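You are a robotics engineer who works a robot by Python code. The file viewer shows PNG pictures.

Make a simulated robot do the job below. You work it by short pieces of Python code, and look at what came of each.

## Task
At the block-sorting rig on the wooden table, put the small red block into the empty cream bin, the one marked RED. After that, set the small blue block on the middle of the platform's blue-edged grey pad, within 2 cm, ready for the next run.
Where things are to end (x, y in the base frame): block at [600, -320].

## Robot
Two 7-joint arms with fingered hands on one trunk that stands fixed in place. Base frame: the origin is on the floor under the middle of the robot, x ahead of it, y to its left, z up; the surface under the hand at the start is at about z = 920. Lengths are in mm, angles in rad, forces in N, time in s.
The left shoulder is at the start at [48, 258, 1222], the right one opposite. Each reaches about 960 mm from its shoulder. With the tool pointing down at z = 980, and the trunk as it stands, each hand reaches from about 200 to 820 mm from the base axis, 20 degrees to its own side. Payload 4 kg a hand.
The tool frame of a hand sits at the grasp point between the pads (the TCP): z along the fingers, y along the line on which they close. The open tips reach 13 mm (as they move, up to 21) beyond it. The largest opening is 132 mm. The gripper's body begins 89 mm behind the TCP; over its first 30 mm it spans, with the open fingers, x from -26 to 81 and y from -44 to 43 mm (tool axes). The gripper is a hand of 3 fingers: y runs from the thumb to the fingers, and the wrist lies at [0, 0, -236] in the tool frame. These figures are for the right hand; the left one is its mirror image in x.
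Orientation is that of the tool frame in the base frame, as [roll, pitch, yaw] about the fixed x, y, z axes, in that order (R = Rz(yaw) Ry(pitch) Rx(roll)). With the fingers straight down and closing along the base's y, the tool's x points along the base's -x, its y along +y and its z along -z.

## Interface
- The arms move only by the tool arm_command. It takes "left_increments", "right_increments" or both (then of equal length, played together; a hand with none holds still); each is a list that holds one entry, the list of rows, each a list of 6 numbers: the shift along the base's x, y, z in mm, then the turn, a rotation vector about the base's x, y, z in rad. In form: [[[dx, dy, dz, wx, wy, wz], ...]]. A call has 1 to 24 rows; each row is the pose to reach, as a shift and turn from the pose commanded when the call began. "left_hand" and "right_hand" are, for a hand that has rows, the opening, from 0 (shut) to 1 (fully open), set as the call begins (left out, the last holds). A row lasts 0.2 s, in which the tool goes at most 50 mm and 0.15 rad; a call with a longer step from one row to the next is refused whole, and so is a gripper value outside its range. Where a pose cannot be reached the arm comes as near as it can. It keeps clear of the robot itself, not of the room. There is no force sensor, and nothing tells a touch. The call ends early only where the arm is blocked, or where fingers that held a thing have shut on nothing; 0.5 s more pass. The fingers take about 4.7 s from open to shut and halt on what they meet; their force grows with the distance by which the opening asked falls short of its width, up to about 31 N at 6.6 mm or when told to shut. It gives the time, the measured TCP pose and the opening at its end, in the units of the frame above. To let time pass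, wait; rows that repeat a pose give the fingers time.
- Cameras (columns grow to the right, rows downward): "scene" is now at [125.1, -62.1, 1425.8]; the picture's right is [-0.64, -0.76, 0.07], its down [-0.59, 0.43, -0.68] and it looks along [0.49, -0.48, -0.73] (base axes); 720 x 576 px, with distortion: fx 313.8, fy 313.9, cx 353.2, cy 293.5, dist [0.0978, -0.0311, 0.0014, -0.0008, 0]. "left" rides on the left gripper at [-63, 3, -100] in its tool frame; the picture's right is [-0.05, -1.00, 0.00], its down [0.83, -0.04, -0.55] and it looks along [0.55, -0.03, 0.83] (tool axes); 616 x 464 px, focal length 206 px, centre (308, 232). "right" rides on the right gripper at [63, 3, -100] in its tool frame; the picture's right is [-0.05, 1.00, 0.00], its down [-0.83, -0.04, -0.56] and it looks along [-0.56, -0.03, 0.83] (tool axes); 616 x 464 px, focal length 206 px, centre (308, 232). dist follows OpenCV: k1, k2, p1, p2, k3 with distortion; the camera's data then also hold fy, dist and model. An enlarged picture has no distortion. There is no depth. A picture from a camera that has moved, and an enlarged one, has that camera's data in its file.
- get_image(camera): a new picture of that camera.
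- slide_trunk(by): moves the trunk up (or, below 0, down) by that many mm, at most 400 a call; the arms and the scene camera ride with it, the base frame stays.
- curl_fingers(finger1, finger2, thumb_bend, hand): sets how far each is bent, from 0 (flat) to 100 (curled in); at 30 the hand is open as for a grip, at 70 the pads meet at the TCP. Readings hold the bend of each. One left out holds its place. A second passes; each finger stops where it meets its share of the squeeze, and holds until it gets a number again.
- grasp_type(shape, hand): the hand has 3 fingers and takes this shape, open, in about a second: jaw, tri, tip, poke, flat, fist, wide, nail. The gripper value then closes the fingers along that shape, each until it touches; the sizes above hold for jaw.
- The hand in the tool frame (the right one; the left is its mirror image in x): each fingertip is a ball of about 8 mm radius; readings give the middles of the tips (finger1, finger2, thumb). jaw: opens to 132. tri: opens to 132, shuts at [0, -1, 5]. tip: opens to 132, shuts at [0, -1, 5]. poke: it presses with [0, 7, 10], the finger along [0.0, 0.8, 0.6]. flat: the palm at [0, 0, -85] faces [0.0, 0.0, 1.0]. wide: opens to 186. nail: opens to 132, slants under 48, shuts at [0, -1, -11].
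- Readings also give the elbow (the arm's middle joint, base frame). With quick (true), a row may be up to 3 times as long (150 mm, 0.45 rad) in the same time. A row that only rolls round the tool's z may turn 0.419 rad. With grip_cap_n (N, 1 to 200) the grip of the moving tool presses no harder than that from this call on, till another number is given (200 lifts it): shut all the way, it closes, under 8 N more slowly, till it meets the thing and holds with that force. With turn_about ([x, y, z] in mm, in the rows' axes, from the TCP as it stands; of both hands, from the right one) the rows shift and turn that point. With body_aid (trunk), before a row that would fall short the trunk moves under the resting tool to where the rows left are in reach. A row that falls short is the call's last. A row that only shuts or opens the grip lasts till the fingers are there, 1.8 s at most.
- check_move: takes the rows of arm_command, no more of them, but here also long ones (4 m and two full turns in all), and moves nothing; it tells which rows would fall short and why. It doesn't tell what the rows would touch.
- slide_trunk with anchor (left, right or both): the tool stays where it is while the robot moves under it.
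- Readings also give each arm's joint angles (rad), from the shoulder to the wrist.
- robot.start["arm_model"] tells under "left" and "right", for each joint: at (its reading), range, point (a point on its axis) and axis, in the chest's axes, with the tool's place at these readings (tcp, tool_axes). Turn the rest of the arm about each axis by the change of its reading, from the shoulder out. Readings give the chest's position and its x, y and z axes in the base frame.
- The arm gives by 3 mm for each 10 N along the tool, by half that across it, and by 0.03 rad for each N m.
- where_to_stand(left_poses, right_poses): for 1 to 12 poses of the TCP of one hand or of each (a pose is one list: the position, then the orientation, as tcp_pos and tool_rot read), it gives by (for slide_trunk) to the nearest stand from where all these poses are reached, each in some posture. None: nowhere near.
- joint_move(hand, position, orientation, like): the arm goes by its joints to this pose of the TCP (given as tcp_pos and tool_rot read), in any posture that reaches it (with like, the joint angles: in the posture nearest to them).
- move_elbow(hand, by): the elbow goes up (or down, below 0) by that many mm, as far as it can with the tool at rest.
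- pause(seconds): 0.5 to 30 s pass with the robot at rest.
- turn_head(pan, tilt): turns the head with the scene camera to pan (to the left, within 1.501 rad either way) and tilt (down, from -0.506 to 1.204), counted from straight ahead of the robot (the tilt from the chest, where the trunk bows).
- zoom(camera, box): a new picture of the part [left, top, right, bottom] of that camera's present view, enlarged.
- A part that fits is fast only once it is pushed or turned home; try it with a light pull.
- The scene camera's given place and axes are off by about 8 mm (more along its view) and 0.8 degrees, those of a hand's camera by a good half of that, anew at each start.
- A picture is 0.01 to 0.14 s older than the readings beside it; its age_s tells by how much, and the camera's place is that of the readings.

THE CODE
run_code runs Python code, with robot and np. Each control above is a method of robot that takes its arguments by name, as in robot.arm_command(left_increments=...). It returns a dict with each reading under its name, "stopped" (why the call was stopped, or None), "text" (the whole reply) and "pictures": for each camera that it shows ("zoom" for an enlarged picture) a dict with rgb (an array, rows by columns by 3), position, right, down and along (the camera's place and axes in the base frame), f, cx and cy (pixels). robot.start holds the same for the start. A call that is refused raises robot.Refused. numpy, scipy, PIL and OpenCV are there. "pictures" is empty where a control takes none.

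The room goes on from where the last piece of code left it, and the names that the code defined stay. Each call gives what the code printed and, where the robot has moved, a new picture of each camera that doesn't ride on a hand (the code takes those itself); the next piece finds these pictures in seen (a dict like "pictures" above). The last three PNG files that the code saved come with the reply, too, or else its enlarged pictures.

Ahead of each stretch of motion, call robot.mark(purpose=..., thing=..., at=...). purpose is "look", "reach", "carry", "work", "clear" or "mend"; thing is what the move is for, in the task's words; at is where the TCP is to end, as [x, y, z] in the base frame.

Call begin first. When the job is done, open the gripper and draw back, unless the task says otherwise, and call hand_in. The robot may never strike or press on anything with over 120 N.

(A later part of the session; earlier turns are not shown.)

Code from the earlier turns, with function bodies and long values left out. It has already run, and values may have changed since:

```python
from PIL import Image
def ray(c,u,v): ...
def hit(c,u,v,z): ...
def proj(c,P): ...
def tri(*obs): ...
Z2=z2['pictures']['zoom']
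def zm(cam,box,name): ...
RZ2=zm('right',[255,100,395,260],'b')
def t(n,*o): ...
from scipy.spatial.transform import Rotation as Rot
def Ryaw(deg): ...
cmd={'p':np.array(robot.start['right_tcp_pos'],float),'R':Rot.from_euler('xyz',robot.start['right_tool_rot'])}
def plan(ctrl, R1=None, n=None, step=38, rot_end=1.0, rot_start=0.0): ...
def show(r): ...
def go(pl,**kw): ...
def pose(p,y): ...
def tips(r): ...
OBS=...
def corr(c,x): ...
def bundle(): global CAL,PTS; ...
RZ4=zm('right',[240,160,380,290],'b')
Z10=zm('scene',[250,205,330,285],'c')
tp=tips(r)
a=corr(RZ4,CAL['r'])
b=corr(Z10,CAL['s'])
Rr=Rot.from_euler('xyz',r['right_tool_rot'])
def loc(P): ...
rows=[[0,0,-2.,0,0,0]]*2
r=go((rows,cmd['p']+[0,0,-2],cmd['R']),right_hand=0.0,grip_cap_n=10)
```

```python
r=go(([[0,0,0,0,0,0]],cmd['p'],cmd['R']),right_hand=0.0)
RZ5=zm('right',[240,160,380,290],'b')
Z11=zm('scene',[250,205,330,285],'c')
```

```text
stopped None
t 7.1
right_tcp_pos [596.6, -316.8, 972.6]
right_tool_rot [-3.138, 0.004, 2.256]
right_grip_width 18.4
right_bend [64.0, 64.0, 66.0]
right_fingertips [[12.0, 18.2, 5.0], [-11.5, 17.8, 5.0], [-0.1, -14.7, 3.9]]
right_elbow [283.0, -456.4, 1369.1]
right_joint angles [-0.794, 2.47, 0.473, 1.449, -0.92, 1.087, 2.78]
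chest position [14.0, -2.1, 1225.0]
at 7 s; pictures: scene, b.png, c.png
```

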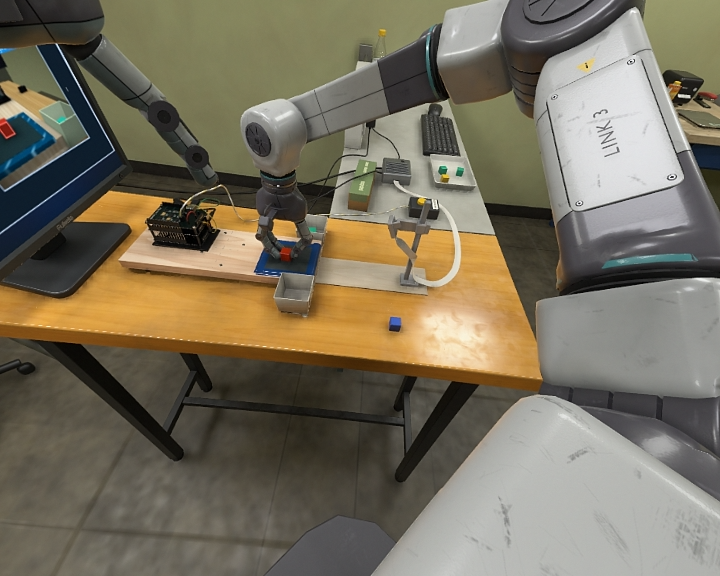

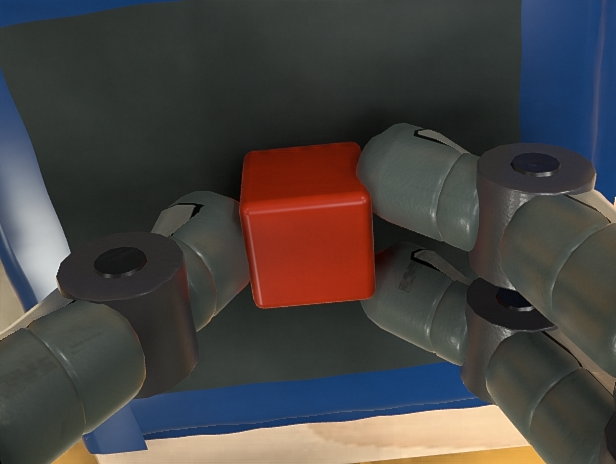

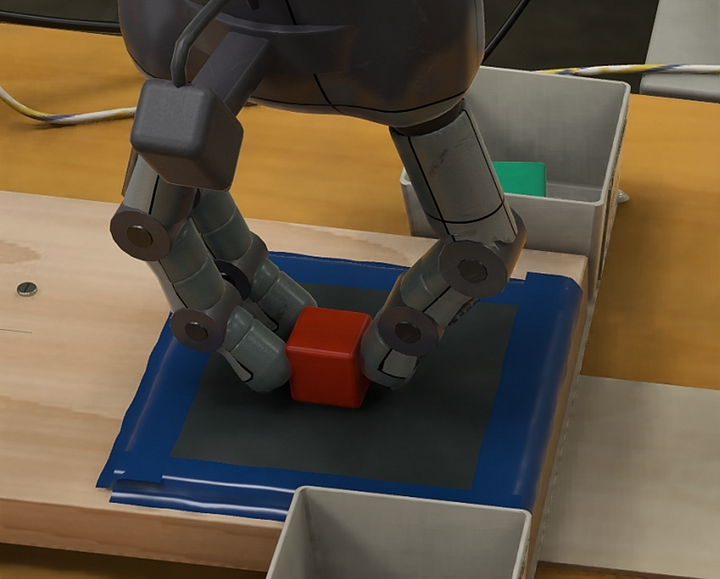

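```python
a=corr(RZ5,CAL['r']);b=corr(Z11,CAL['s'])
for n,p,q in [('thj',(120,262),(406,332)),('f1j',(535,164),(196,333)),('FL',(373,299),(305,307)),('NR',(243,204),(356,356)),('bNL',(359,143),(292,401))]:
    P,res=tri((a,*p),(b,*q));print(n,P,loc(P),np.array(res))
robot.mark(purpose='carry',thing='small red block into the cream bin marked RED',at=[505,-276,968])
pl=plan([[595,-317,1025],[505,-276,1035],[505,-276,992]],Ryaw(-45),n=8,rot_start=0.15)
print(np.array(pl[0])[:,:3]+cmd['p'])
c=robot.check_move(right_increments=[pl[0]])['text'];print(c)
if 'every row' in c:
    r=go(pl)
    RZ6=zm('right',[220,130,400,300],'b')
    Z12=zm('scene',[255,235,340,325],'c')
    R2=robot.get_image(camera='right')['pictures']['right'];Image.fromarray(R2['rgb']).save('a.png')
```

```text
thj [ 568.4 -324.3  990.8] [ 12.  -26.6 -18.1] [0.2 0.2]
f1j [ 607.7 -279.9  984.8] [ 21.5  31.9 -12.4] [0.7 0.7]
FL [ 607.6 -314.5  978.3] [-5.2 10.  -5.7] [0.5 0.5]
NR [ 580.4 -313.6  978.1] [ 12.7 -10.6  -5.5] [0.6 0.6]
bNL [ 595.4 -300.6  957.5] [13.4  9.4 15. ] [0.6 0.6]
[[ 593.8 -316.3  981.7]
 [ 587.4 -313.5  996.1]
 [ 573.4 -307.1 1009.2]
 [ 554.5 -298.5 1017.1]
 [ 534.2 -289.3 1018.6]
 [ 516.6 -281.3 1013.1]
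 [ 506.7 -276.8 1001.6]
 [ 505.  -276.   992. ]]
every row is in reach
right fingertips at the last pose, as now bent (base frame): [[510.0, -254.0, 987.0], [527.0, -271.0, 987.0], [495.0, -286.0, 988.0]]
stopped None
t 9.2
right_tcp_pos [505.4, -276.0, 992.5]
right_tool_rot [-3.14, 0.004, 2.353]
right_grip_width 17.6
right_bend [64.0, 64.0, 66.0]
right_fingertips [[12.0, 18.2, 5.0], [-11.5, 17.8, 5.0], [-0.1, -14.7, 3.9]]
right_elbow [237.6, -481.7, 1399.2]
right_joint angles [-0.592, 2.393, 0.436, 1.801, -1.025, 1.063, 2.911]
chest position [13.8, -2.2, 1224.9]
at 9 s; pictures: scene, b.png, c.png, a.png
```

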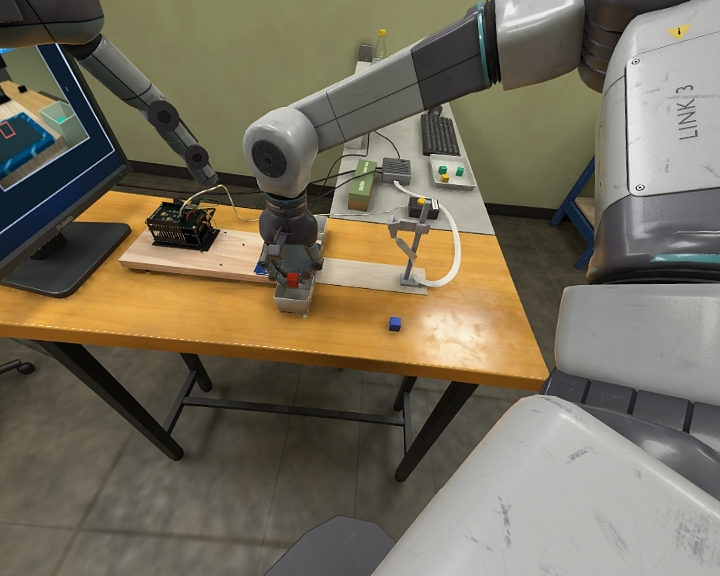

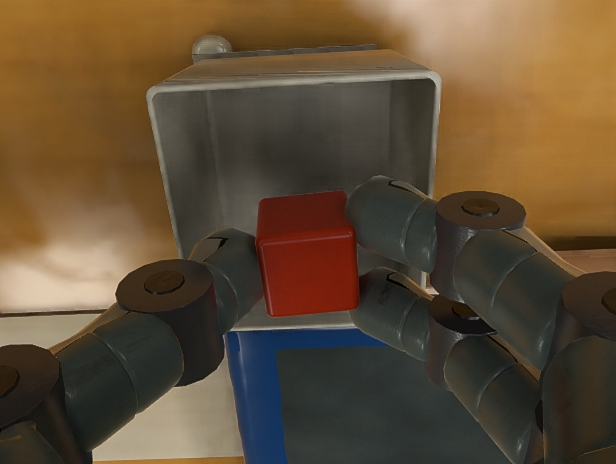

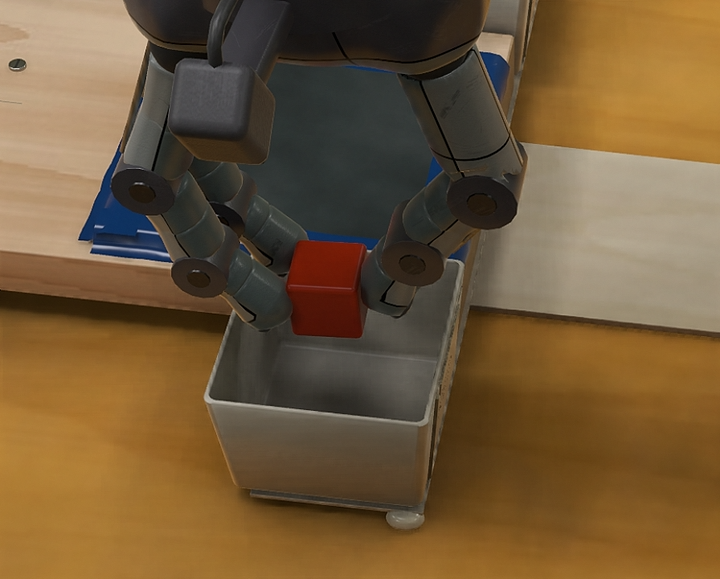

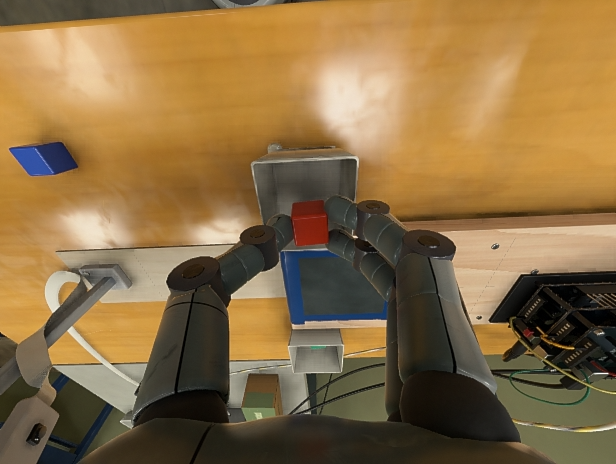

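```python
Rr=Rot.from_euler('xyz',r['right_tool_rot'])
a=corr(RZ6,CAL['r']);b=corr(Z12,CAL['s'])
for n,p,q in [('NR',(148,90),(431,424)),('NL',(439,73),(206,400))]:
    P,res=tri((a,*p),(b,*q));print(n,P,loc(P),np.array(res))
for s in ('FL','FR','NR','NL'): print(s,loc(PTS['bin'+s]))
RZ7=zm('right',[0,120,110,200],'b')
print(robot.check_move(right_increments=[[[float(v) for v in np.r_[np.array(p)-cmd['p'],0,0,0]] for p in ([505,-276,977],[500,-280,1010],[420,-335,1020],[337,-393,990],[337,-393,937])]])['text'])
```

```text
NR [ 458.1 -275.9  968.2] [ 33.5 -33.4  24.2] [0.5 0.5]
NL [ 503.4 -229.1  969.7] [34.8 31.7 22.6] [0.1 0.1]
FL [-33.3  32.2  23. ]
FR [-33.4 -31.3  23.2]
NR [ 33.2 -31.8  25.3]
NL [33.8 32.5 24.1]
every row is in reach
right fingertips at the last pose, as now bent (base frame): [[342.0, -371.0, 932.0], [359.0, -388.0, 932.0], [327.0, -403.0, 933.0]]
at 9 s; pictures: scene, b.png
```

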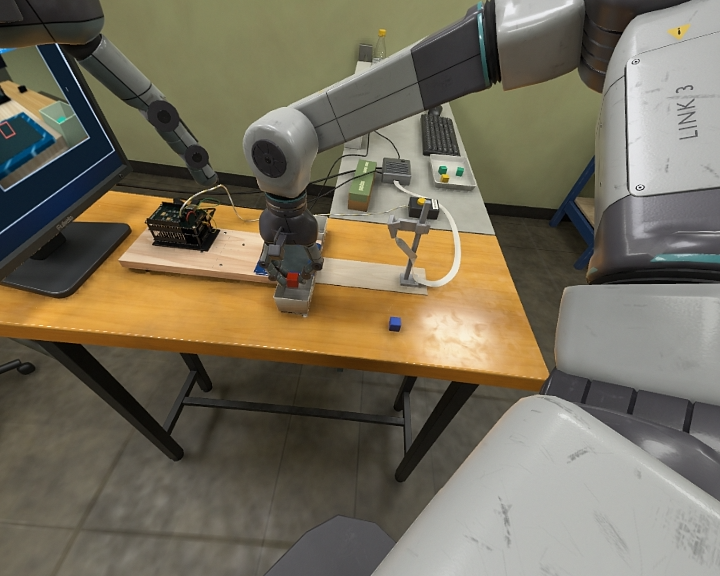

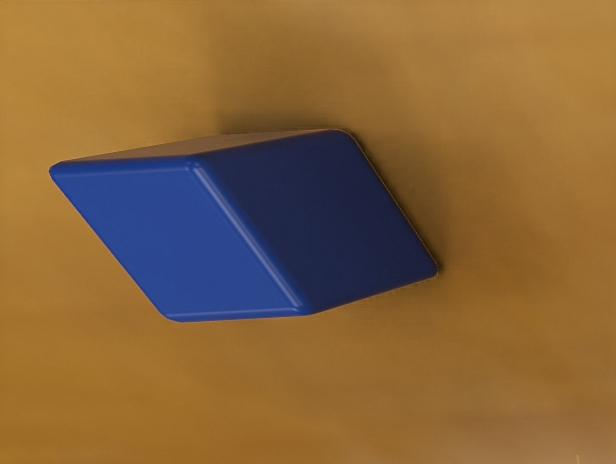

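```python
robot.mark(purpose='carry',thing='small red block into the cream bin marked RED',at=[504,-277,977])
r=go(plan([[504.2,-276.6,976.5]],n=2))
Z13=zm('scene',[255,235,340,325],'a')
robot.mark(purpose='clear',thing='small red block',at=[504,-277,977])
r=go(([[0,0,0,0,0,0]],cmd['p'],cmd['R']),right_hand=0.2)
RZ8=zm('right',[220,130,400,300],'b')
Z14=zm('scene',[255,235,340,325],'c')
OBS['blueFL']=[('s',Z2,247,487),('r',RZ2,427,105),('r',RZ7,302,313)]
OBS['blueFR']=[('s',Z2,287,490),('r',RZ2,400,77),('r',RZ7,170,320)]
OBS['blueNR']=[('s',Z2,286,523),('r',RZ2,428,46),('r',RZ7,49,165)]
OBS['blueNL']=[('s',Z2,243,519),('r',RZ2,455,75),('r',RZ7,192,158)]
OBS['binNR']+=[('r',RZ6,148,90),('s',Z12,431,424)]
OBS['binNL']+=[('r',RZ6,439,73),('s',Z12,206,400)]
bundle()
for k in ('blue','pad'):
    q=[PTS[k+s] for s in ('FL','FR','NR','NL')];a=(q[0]-q[1]+q[3]-q[2])/2;b=(q[2]-q[1]+q[3]-q[0])/2
    print(k,np.mean(q,0),np.linalg.norm(a),np.linalg.norm(b),np.degrees(np.arctan2(a[1],a[0])),np.degrees(np.arctan2(b[1],b[0]))-90)
```

```text
stopped None
t 10.0
right_tcp_pos [504.7, -276.4, 977.7]
right_tool_rot [-3.14, 0.004, 2.353]
right_grip_width 17.6
right_bend [64.0, 64.0, 66.0]
right_fingertips [[12.0, 18.2, 5.0], [-11.5, 17.8, 5.0], [-0.1, -14.7, 3.9]]
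right_elbow [241.4, -479.8, 1393.6]
right_joint angles [-0.618, 2.398, 0.424, 1.803, -1.037, 1.03, 2.916]
chest position [13.7, -2.1, 1224.9]
stopped None
t 11.1
right_tcp_pos [504.7, -276.3, 977.9]
right_tool_rot [-3.14, 0.004, 2.353]
right_grip_width 26.3
right_bend [62.0, 62.0, 63.0]
right_fingertips [[12.4, 21.1, 5.0], [-11.7, 20.7, 4.5], [0.1, -21.8, 3.8]]
right_elbow [241.4, -479.8, 1393.6]
right_joint angles [-0.618, 2.398, 0.426, 1.803, -1.037, 1.03, 2.915]
chest position [13.6, -2.1, 1224.9]
rms 0.47049898638112564
s [0.  1.6 7. ] [-0.6  0.   0.1]
r [ 0.6 -1.5 -4.4] [ 0.4 -0.  -0. ]
l [-2.7  3.3 -3. ] [-0.2  0.3 -0.1]
padFR [ 594.9 -380.6  955.9]
padNR [ 536.5 -321.7  954.8]
padFL [ 656.8 -319.8  954.4]
padNL [ 597.4 -261.   954.8]
binFL [ 551.8 -277.1  968.9]
binFR [ 506.8 -322.   969.1]
binNR [ 458.6 -275.6  967.2]
binNL [ 504.2 -229.3  968. ]
binfloorFL [ 540.9 -277.3  933.8]
binfloorFR [ 506.9 -314.4  929.8]
redFL [ 609.  -318.   975.3]
redFR [ 593.  -330.8  975.6]
redNR [ 580.2 -315.4  975.2]
redNL [ 596.4 -302.6  974.6]
bluetop [ 336.7 -393.6  940.8]
plankNR [ 352.6 -513.3  922. ]
plankFR [ 411.7 -572.9  922.7]
blueFL [ 350.5 -392.9  942.2]
blueFR [ 336.4 -407.9  941.1]
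blueNR [ 322.4 -393.9  940.8]
blueNL [ 336.7 -379.1  941.7]
blue [ 336.5 -393.4  941.4] 20.57578073811678 19.660511577061378 46.279401372083996 44.999818355665866
pad [ 596.4 -320.8  955. ] 86.37548836121385 83.31779305863412 44.73130128434593 45.026342775832575
at 11 s; pictures: scene, a.png, b.png, c.png
```

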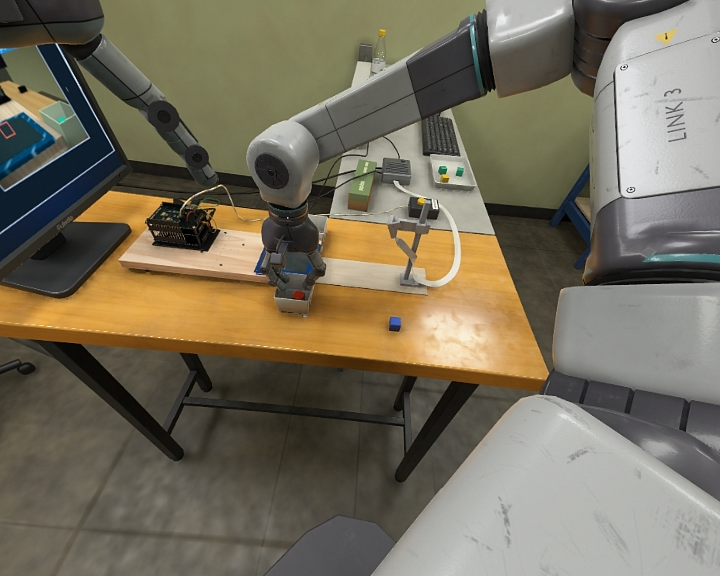

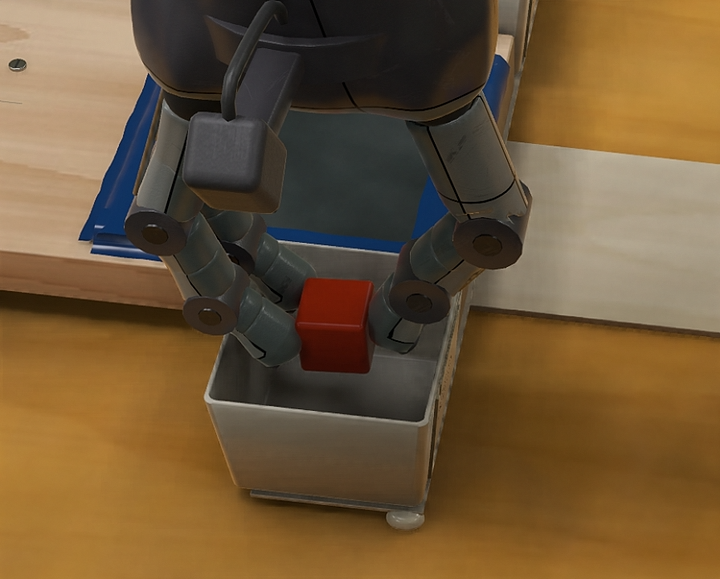

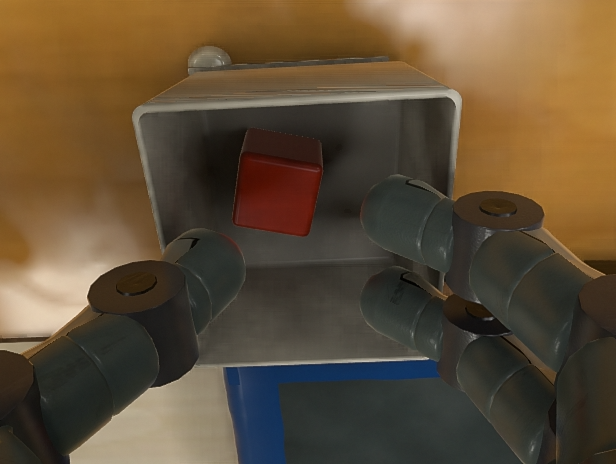

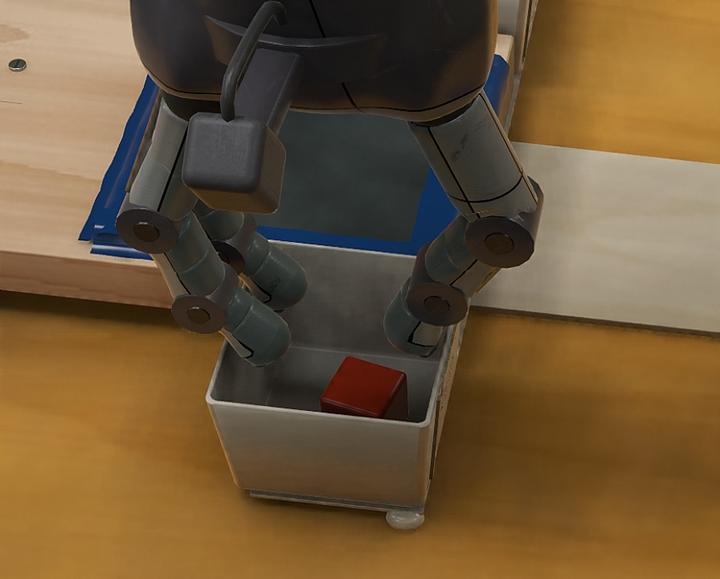

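```python
robot.mark(purpose='reach',thing='small blue block',at=[337,-393,937])
pl=plan([[504,-277,1035],[470,-290,1020],[336.5,-393.4,1040],[336.5,-393.4,985]],Ryaw(-45),n=9)
print(np.array(pl[0])[:,:3]+cmd['p'])
c=robot.check_move(right_increments=[pl[0]])['text'];print(c)
if 'every row' in c:
    r=go(pl)
    RZ9=zm('right',[230,140,390,280],'b')
    Z15=zm('scene',[350,260,445,350],'c')
```

```text
[[ 502.9 -277.2  991.5]
 [ 491.5 -283.7 1011.2]
 [ 466.9 -299.2 1020.9]
 [ 438.1 -318.8 1023.9]
 [ 408.6 -339.7 1023.3]
 [ 380.6 -360.2 1019.6]
 [ 356.6 -378.1 1012. ]
 [ 340.5 -390.3  998.9]
 [ 336.5 -393.4  985. ]]
every row is in reach
right fingertips at the last pose, as now bent (base frame): [[343.0, -370.0, 980.0], [360.0, -387.0, 980.0], [321.0, -409.0, 981.0]]
stopped None
t 13.5
right_tcp_pos [339.4, -394.6, 985.0]
right_tool_rot [-3.14, 0.003, 2.352]
right_grip_width 26.3
right_bend [62.0, 62.0, 62.0]
right_fingertips [[12.4, 21.1, 5.0], [-11.7, 20.7, 4.5], [0.1, -21.8, 3.8]]
right_elbow [36.8, -568.9, 1363.1]
right_joint angles [0.403, 2.021, -0.492, 2.238, -1.325, 1.182, 2.803]
chest position [10.9, -1.7, 1226.5]
at 14 s; pictures: scene, b.png, c.png
```

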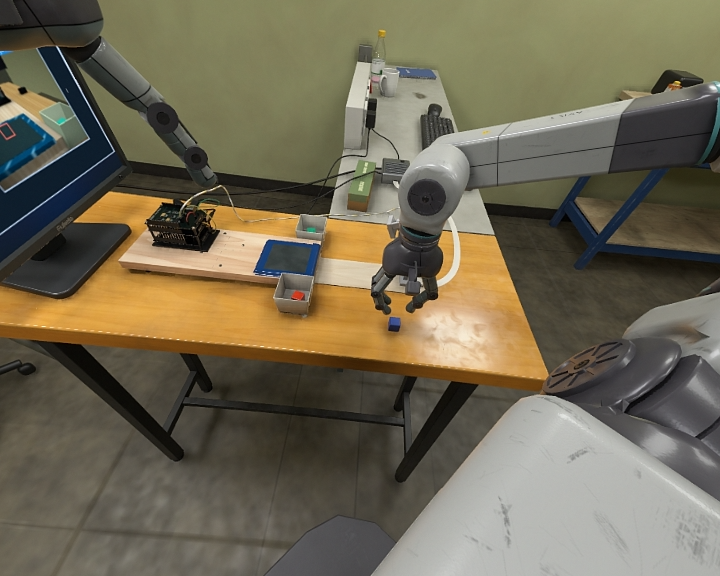

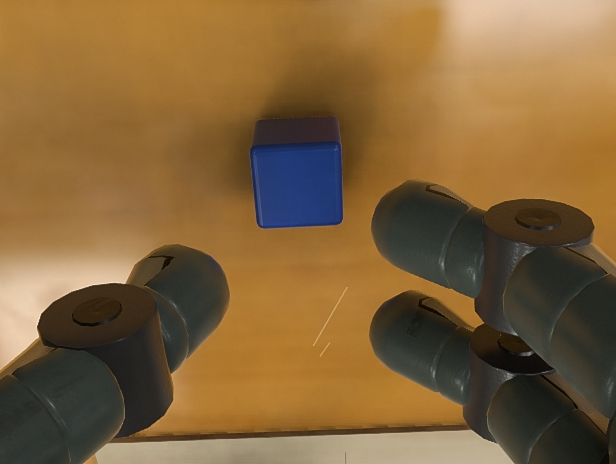

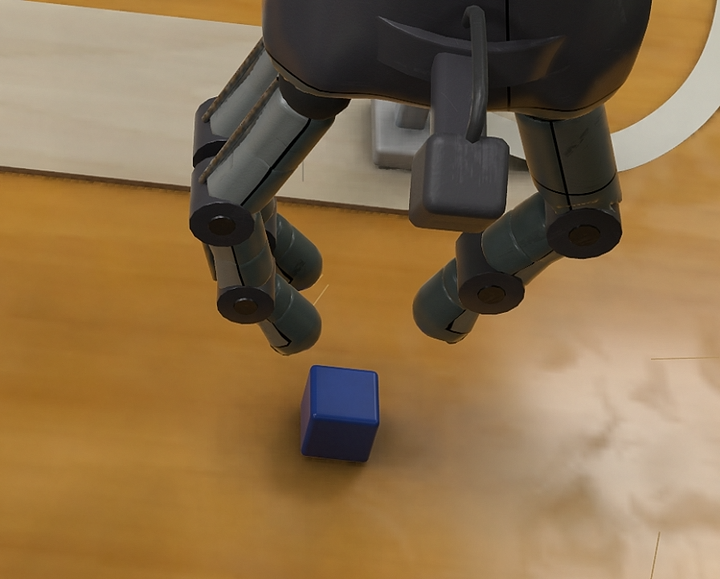

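```python
Rr=Rot.from_euler('xyz',r['right_tool_rot'])
a=corr(RZ9,CAL['r']);b=corr(Z15,CAL['s'])
Q=[]
for n,p,q in [('FL',(343,224),(311,365)),('FR',(258,227),(378,371)),('NR',(251,146),(378,424)),('NL',(341,143),(310,418)),('bNL',(338,117),(301,456)),('bNR',(257,120),(366,462)),('f1',(416,225),(294,326)),('f2',(411,333),(297,264)),('th',(184,290),(441,314))]:
    P,res=tri((a,*p),(b,*q));print(n,P,loc(P),np.array(res),hit(a,*p,941));Q.append(P)
print(np.mean(Q[:4],0))
```

```text
FL [ 350.2 -392.3  942.3] [-5.8  9.3 42.7] [0.3 0.3] [ 350.9 -392.7  941. ]
FR [ 335.1 -405.7  944.2] [ -4.7 -10.8  40.8] [0.2 0.2] [ 336.2 -407.   941. ]
NR [ 321.4 -391.7  943.5] [ 14.8 -10.6  41.5] [0.2 0.2] [ 322.1 -392.4  941. ]
NL [ 336.3 -378.4  941.5] [13.8  9.3 43.5] [0.2 0.2] [ 336.6 -378.4  941. ]
bNL [ 336.5 -378.7  921.9] [13.5  9.2 63.1] [0.4 0.4] [ 332.1 -374.6  941. ]
bNR [ 322.1 -392.4  923. ] [ 14.  -10.6  62. ] [0.3 0.3] [ 319.3 -387.   941. ]
f1 [ 344.2 -370.6  982.8] [13.7 20.3  2.1] [0.2 0.2] [ 364.1 -381.1  941. ]
f2 [ 358.9 -385.8  985.4] [-7.5 20.  -0.4] [0.1 0.1] [ 386.7 -403.9  941. ]
th [ 323.4 -410.6  978.9] [ -0.1 -22.6   6.1] [0.3 0.3] [ 333.7 -433.4  941. ]
[ 335.8 -392.   942.9]
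at 14 s; pictures: none, as the robot has not moved
```

```python
cmd['p']=np.array(r['right_tcp_pos'],float)
robot.mark(purpose='reach',thing='small blue block',at=[336,-393,938])
r=go(plan([[336.5,-392.7,965],[336.5,-392.7,938]],n=5),right_hand=0.3)
RZ10=zm('right',[240,160,380,290],'b')
Z16=zm('scene',[355,275,440,355],'c')
```

```text
stopped None
t 14.9
right_tcp_pos [334.1, -391.1, 938.7]
right_tool_rot [-3.139, 0.0, 2.355]
right_grip_width 39.6
right_bend [58.0, 58.0, 58.0]
right_fingertips [[12.4, 28.4, 4.5], [-11.5, 28.3, 4.8], [0.1, -28.0, 4.9]]
right_elbow [51.7, -578.9, 1336.3]
right_joint angles [0.311, 1.955, -0.508, 2.238, -1.442, 1.115, 2.861]
chest position [10.8, -1.7, 1226.5]
at 15 s; pictures: scene, b.png, c.png
```

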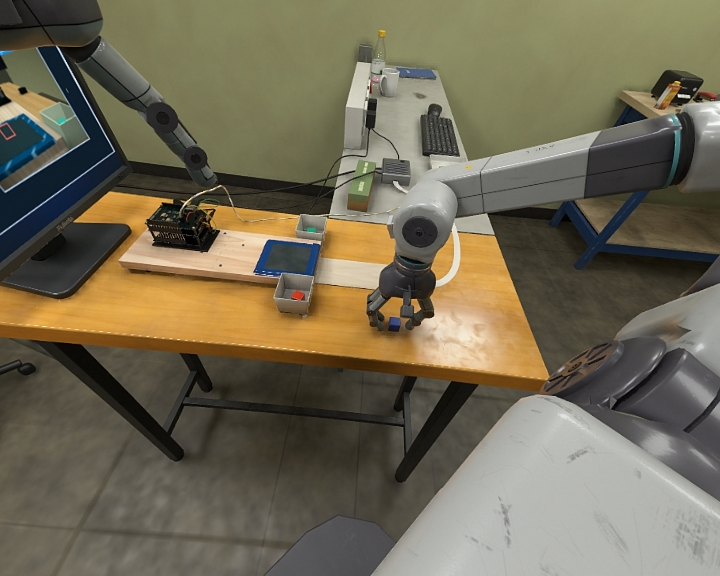

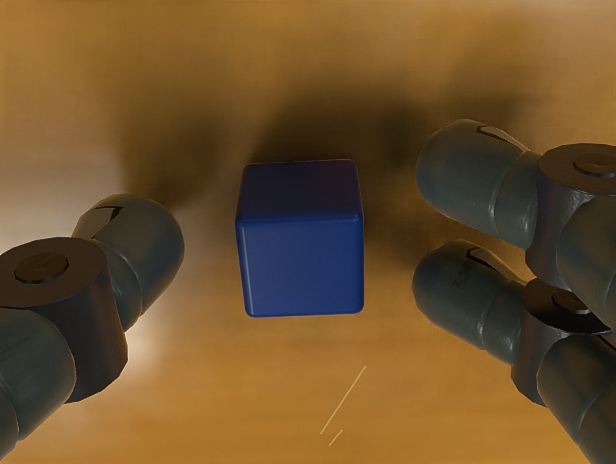

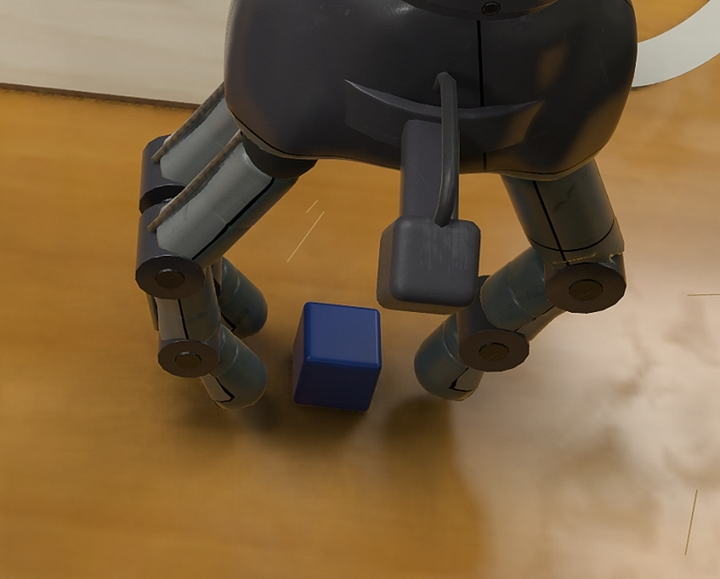

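```python
robot.mark(purpose='reach',thing='small blue block',at=[336,-393,938])
cmd['p']=np.array(r['right_tcp_pos'],float)
d=[2.0,-1.5,-0.7]
r=go(([d+[0,0,0]]*6,cmd['p']+d,cmd['R']),right_hand=0.0,grip_cap_n=10)
RZ11=zm('right',[240,160,380,290],'b')
Z17=zm('scene',[355,275,440,355],'c')
```

```text
stopped None
t 16.6
right_tcp_pos [337.0, -392.2, 938.9]
right_tool_rot [-3.141, 0.0, 2.355]
right_grip_width 16.8
right_bend [65.0, 64.0, 66.0]
right_fingertips [[12.0, 16.5, 5.6], [-12.3, 17.4, 5.1], [-0.1, -15.8, 4.4]]
right_elbow [55.7, -578.4, 1335.5]
right_joint angles [0.307, 1.951, -0.506, 2.231, -1.442, 1.117, 2.857]
chest position [10.8, -1.7, 1226.5]
at 17 s; pictures: scene, b.png, c.png
```

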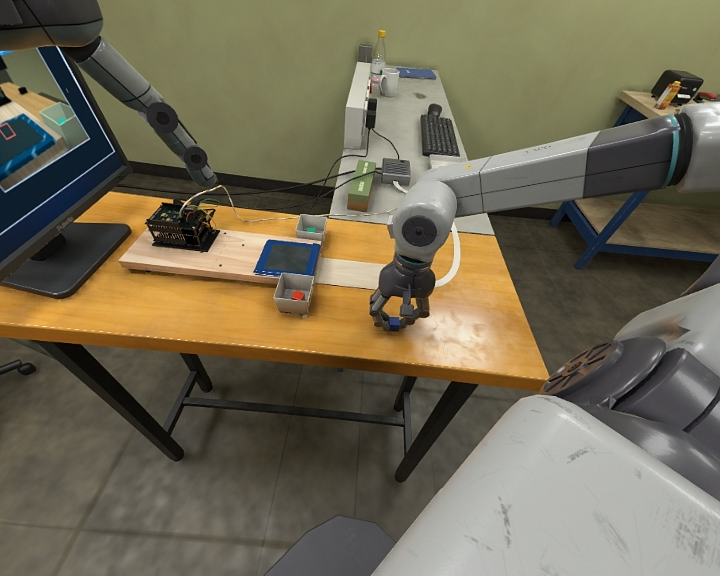

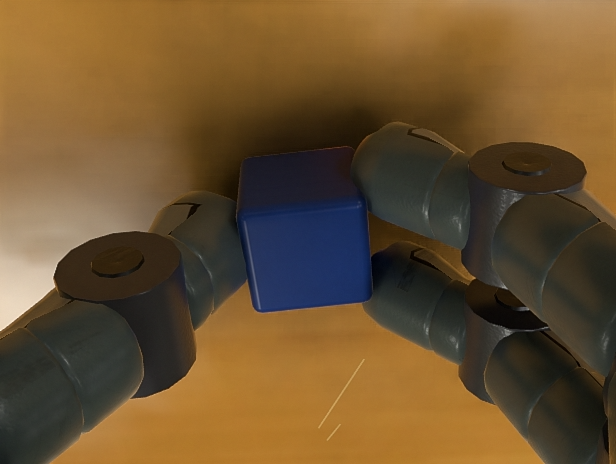

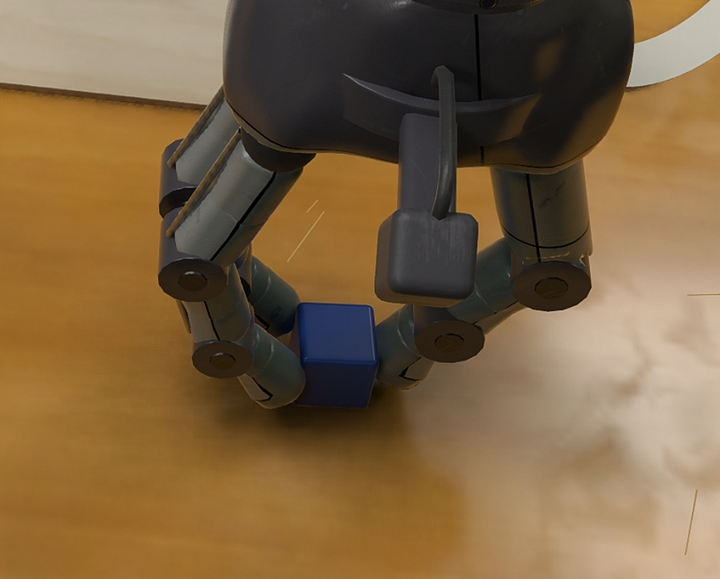

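```python
robot.mark(purpose='carry',thing='small blue block to the middle of the grey pad',at=[598,-320,972])
cmd['p']=np.array([336.3,-392.4,938.3])
pl=plan([[336.3,-392.4,1060],[450,-275,1010],[597.5,-320.5,1055],[597.5,-320.5,985]],Ryaw(-47),n=12,rot_start=0.15)
print(np.array(pl[0])[:,:3]+cmd['p'])
c=robot.check_move(right_increments=[pl[0]])['text'];print(c)
if 'every row' in c:
    r=go(pl)
    RZ12=zm('right',[200,120,410,300],'b')
    Z18=zm('scene',[250,205,330,285],'c')
```

```text
[[ 337.  -391.7  952.9]
 [ 341.5 -387.5  974.3]
 [ 355.1 -376.6  996.9]
 [ 379.3 -360.5 1013.1]
 [ 410.6 -344.1 1022.3]
 [ 445.8 -330.3 1026.8]
 [ 482.7 -320.6 1028.3]
 [ 518.8 -315.5 1027.3]
 [ 552.  -314.5 1023.4]
 [ 579.1 -316.8 1014.6]
 [ 594.6 -319.7  999.2]
 [ 597.5 -320.5  985. ]]
every row is in reach
right fingertips at the last pose, as now bent (base frame): [[602.0, -300.0, 979.0], [619.0, -317.0, 979.0], [586.0, -332.0, 980.0]]
stopped None
t 19.6
right_tcp_pos [597.2, -321.0, 984.8]
right_tool_rot [3.139, 0.002, 2.322]
right_grip_width 16.8
right_bend [65.0, 64.0, 66.0]
right_fingertips [[12.0, 16.5, 5.6], [-12.3, 17.4, 5.1], [-0.1, -15.8, 4.4]]
right_elbow [276.1, -463.1, 1366.5]
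right_joint angles [-0.791, 2.445, 0.504, 1.438, -0.941, 1.122, 2.71]
chest position [12.7, -2.1, 1225.5]
at 20 s; pictures: scene, b.png, c.png
```

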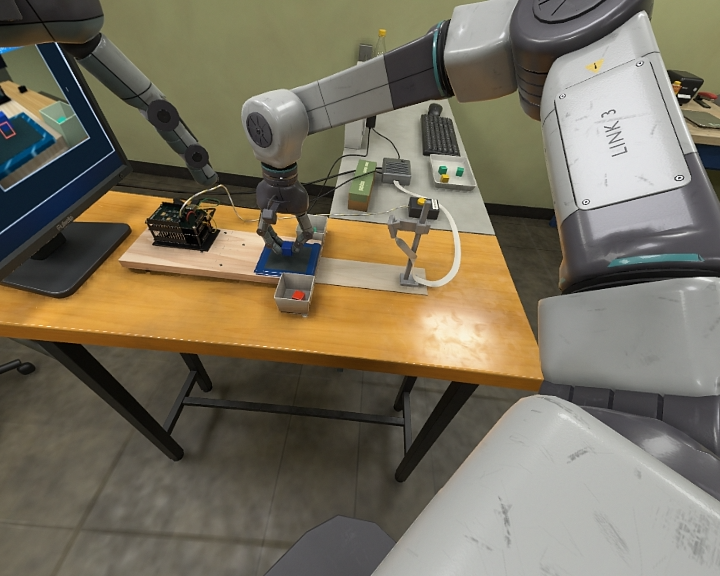

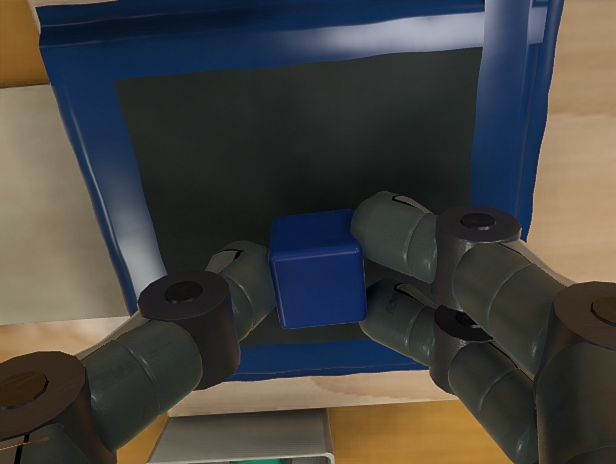

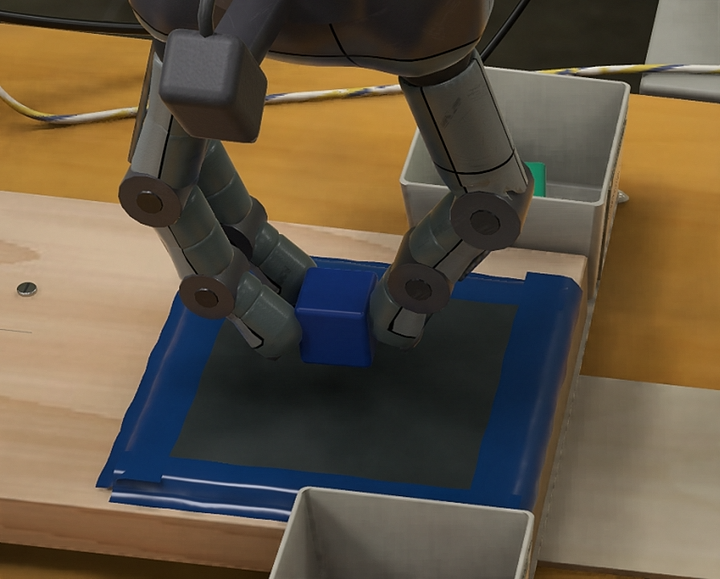

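```python
robot.mark(purpose='carry',thing='small blue block to the middle of the grey pad',at=[598,-320,972])
r=go(plan([[597.5,-320.5,971.0]],n=3))
Z19=zm('scene',[250,205,330,285],'a')
robot.mark(purpose='clear',thing='small blue block',at=[598,-320,972])
r=go(([[0,0,0,0,0,0]],cmd['p'],cmd['R']),right_hand=0.32)
RZ13=zm('right',[200,120,410,300],'b')
Z20=zm('scene',[250,205,330,285],'c')
```

```text
stopped None
t 20.7
right_tcp_pos [598.1, -320.8, 971.3]
right_tool_rot [3.138, 0.004, 2.322]
right_grip_width 16.9
right_bend [65.0, 64.0, 66.0]
right_fingertips [[12.0, 16.5, 5.6], [-12.3, 17.4, 5.1], [-0.1, -15.8, 4.4]]
right_elbow [280.5, -466.4, 1362.8]
right_joint angles [-0.812, 2.449, 0.499, 1.436, -0.941, 1.096, 2.709]
chest position [12.4, -1.8, 1225.5]
stopped None
t 22.0
right_tcp_pos [598.3, -321.3, 969.1]
right_tool_rot [3.139, 0.002, 2.322]
right_grip_width 42.2
right_bend [57.0, 57.0, 57.0]
right_fingertips [[11.8, 28.2, 6.2], [-12.4, 28.3, 4.6], [0.3, -30.4, 3.8]]
right_elbow [279.1, -464.0, 1364.6]
right_joint angles [-0.813, 2.45, 0.497, 1.438, -0.942, 1.094, 2.71]
chest position [12.9, -2.1, 1225.5]
at 22 s; pictures: scene, a.png, b.png, c.png
```

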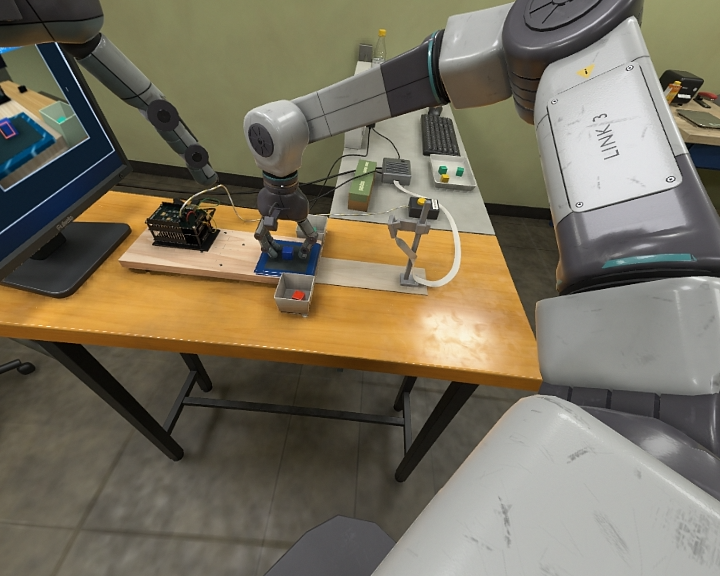

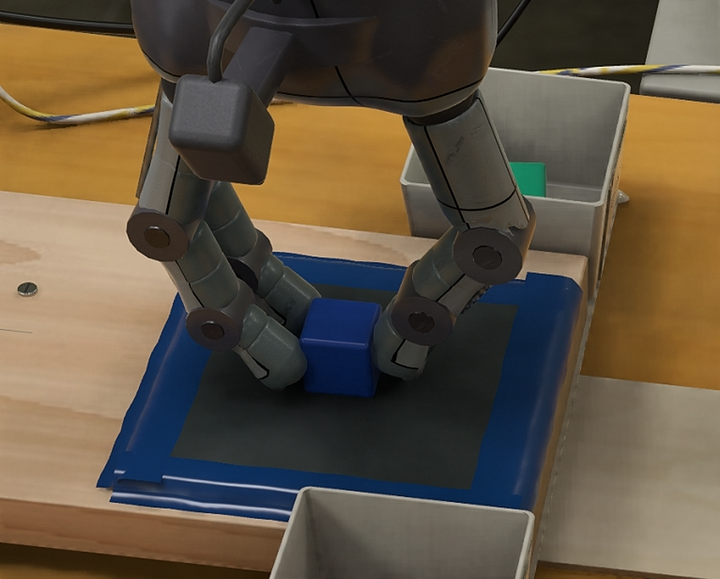

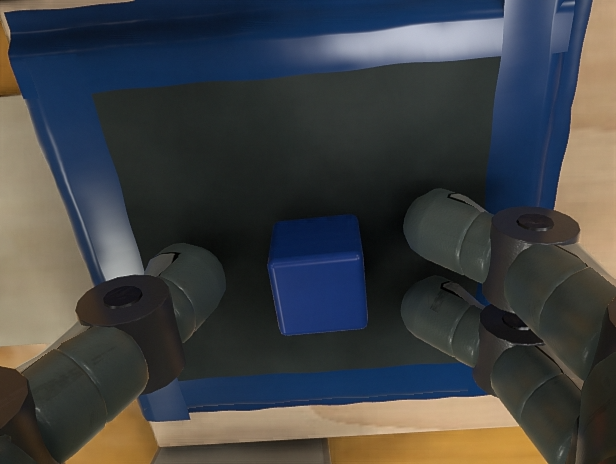

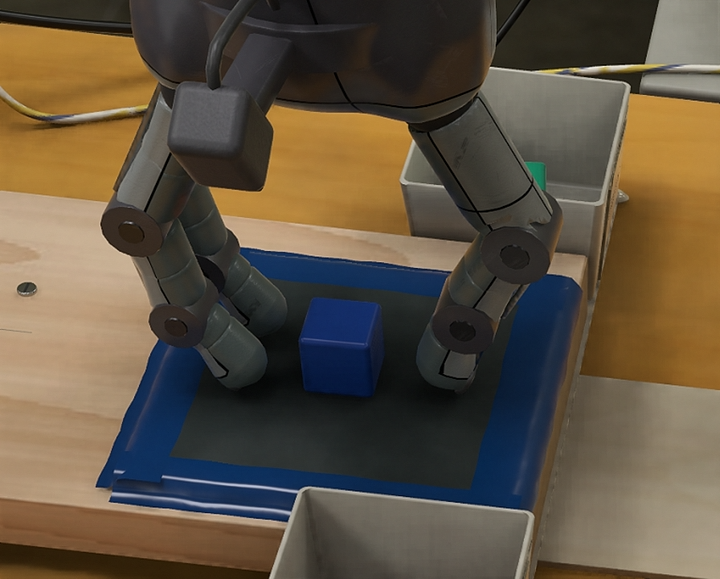

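```python
robot.mark(purpose='clear',thing='small blue block',at=[560,-335,1150])
pl=plan([[597.5,-320.5,1090],[560,-335,1150]],n=7)
c=robot.check_move(right_increments=[pl[0]])['text'];print(c)
if 'every row' in c:
    r=go(pl,right_hand=1.0)
a=corr(RZ13,CAL['r']);b=corr(Z20,CAL['s'])
Q=[tri((a,*p),(b,*q))[0] for p,q in [((367,328),(313,297)),((281,334),(381,303)),((269,263),(369,346)),((363,256),(299,339))]]
print('blue top centre',np.mean(Q,0))
Z21=zm('scene',[240,195,360,325],'a')
Z22=zm('scene',[100,140,500,380],'b')
```

```text
every row is in reach
right fingertips at the last pose, as now bent (base frame): [[573.0, -307.0, 1144.0], [589.0, -324.0, 1144.0], [538.0, -356.0, 1145.0]]
stopped None
t 24.0
right_tcp_pos [560.7, -335.5, 1149.9]
right_tool_rot [3.139, 0.002, 2.322]
right_grip_width 131.4
right_bend [30.0, 30.0, 29.0]
right_fingertips [[11.5, 73.7, 4.9], [-12.3, 74.0, 4.8], [-0.3, -75.0, 4.0]]
right_elbow [214.1, -482.9, 1420.1]
right_joint angles [-0.475, 2.37, 0.531, 1.48, -0.911, 1.433, 2.695]
chest position [12.4, -2.3, 1225.5]
blue top centre [ 596.9 -319.2  976.9]
at 24 s; pictures: scene, a.png, b.png
```

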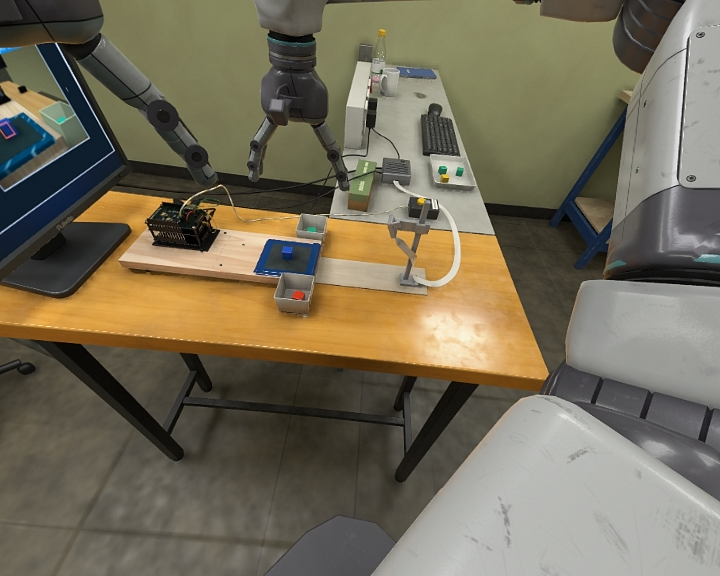

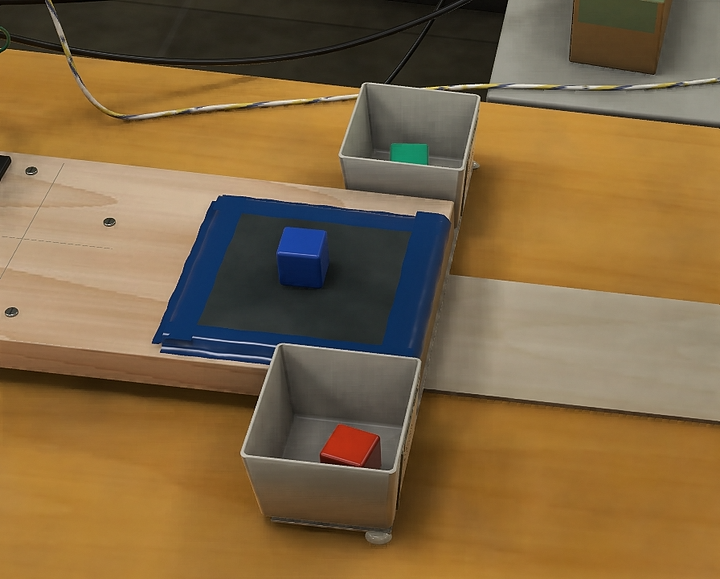

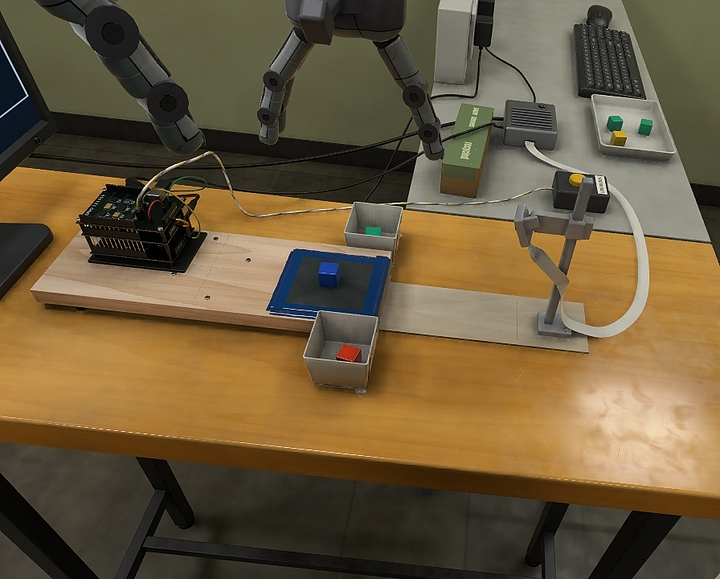

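Request:
hand_in()

```text
Handed in.
```

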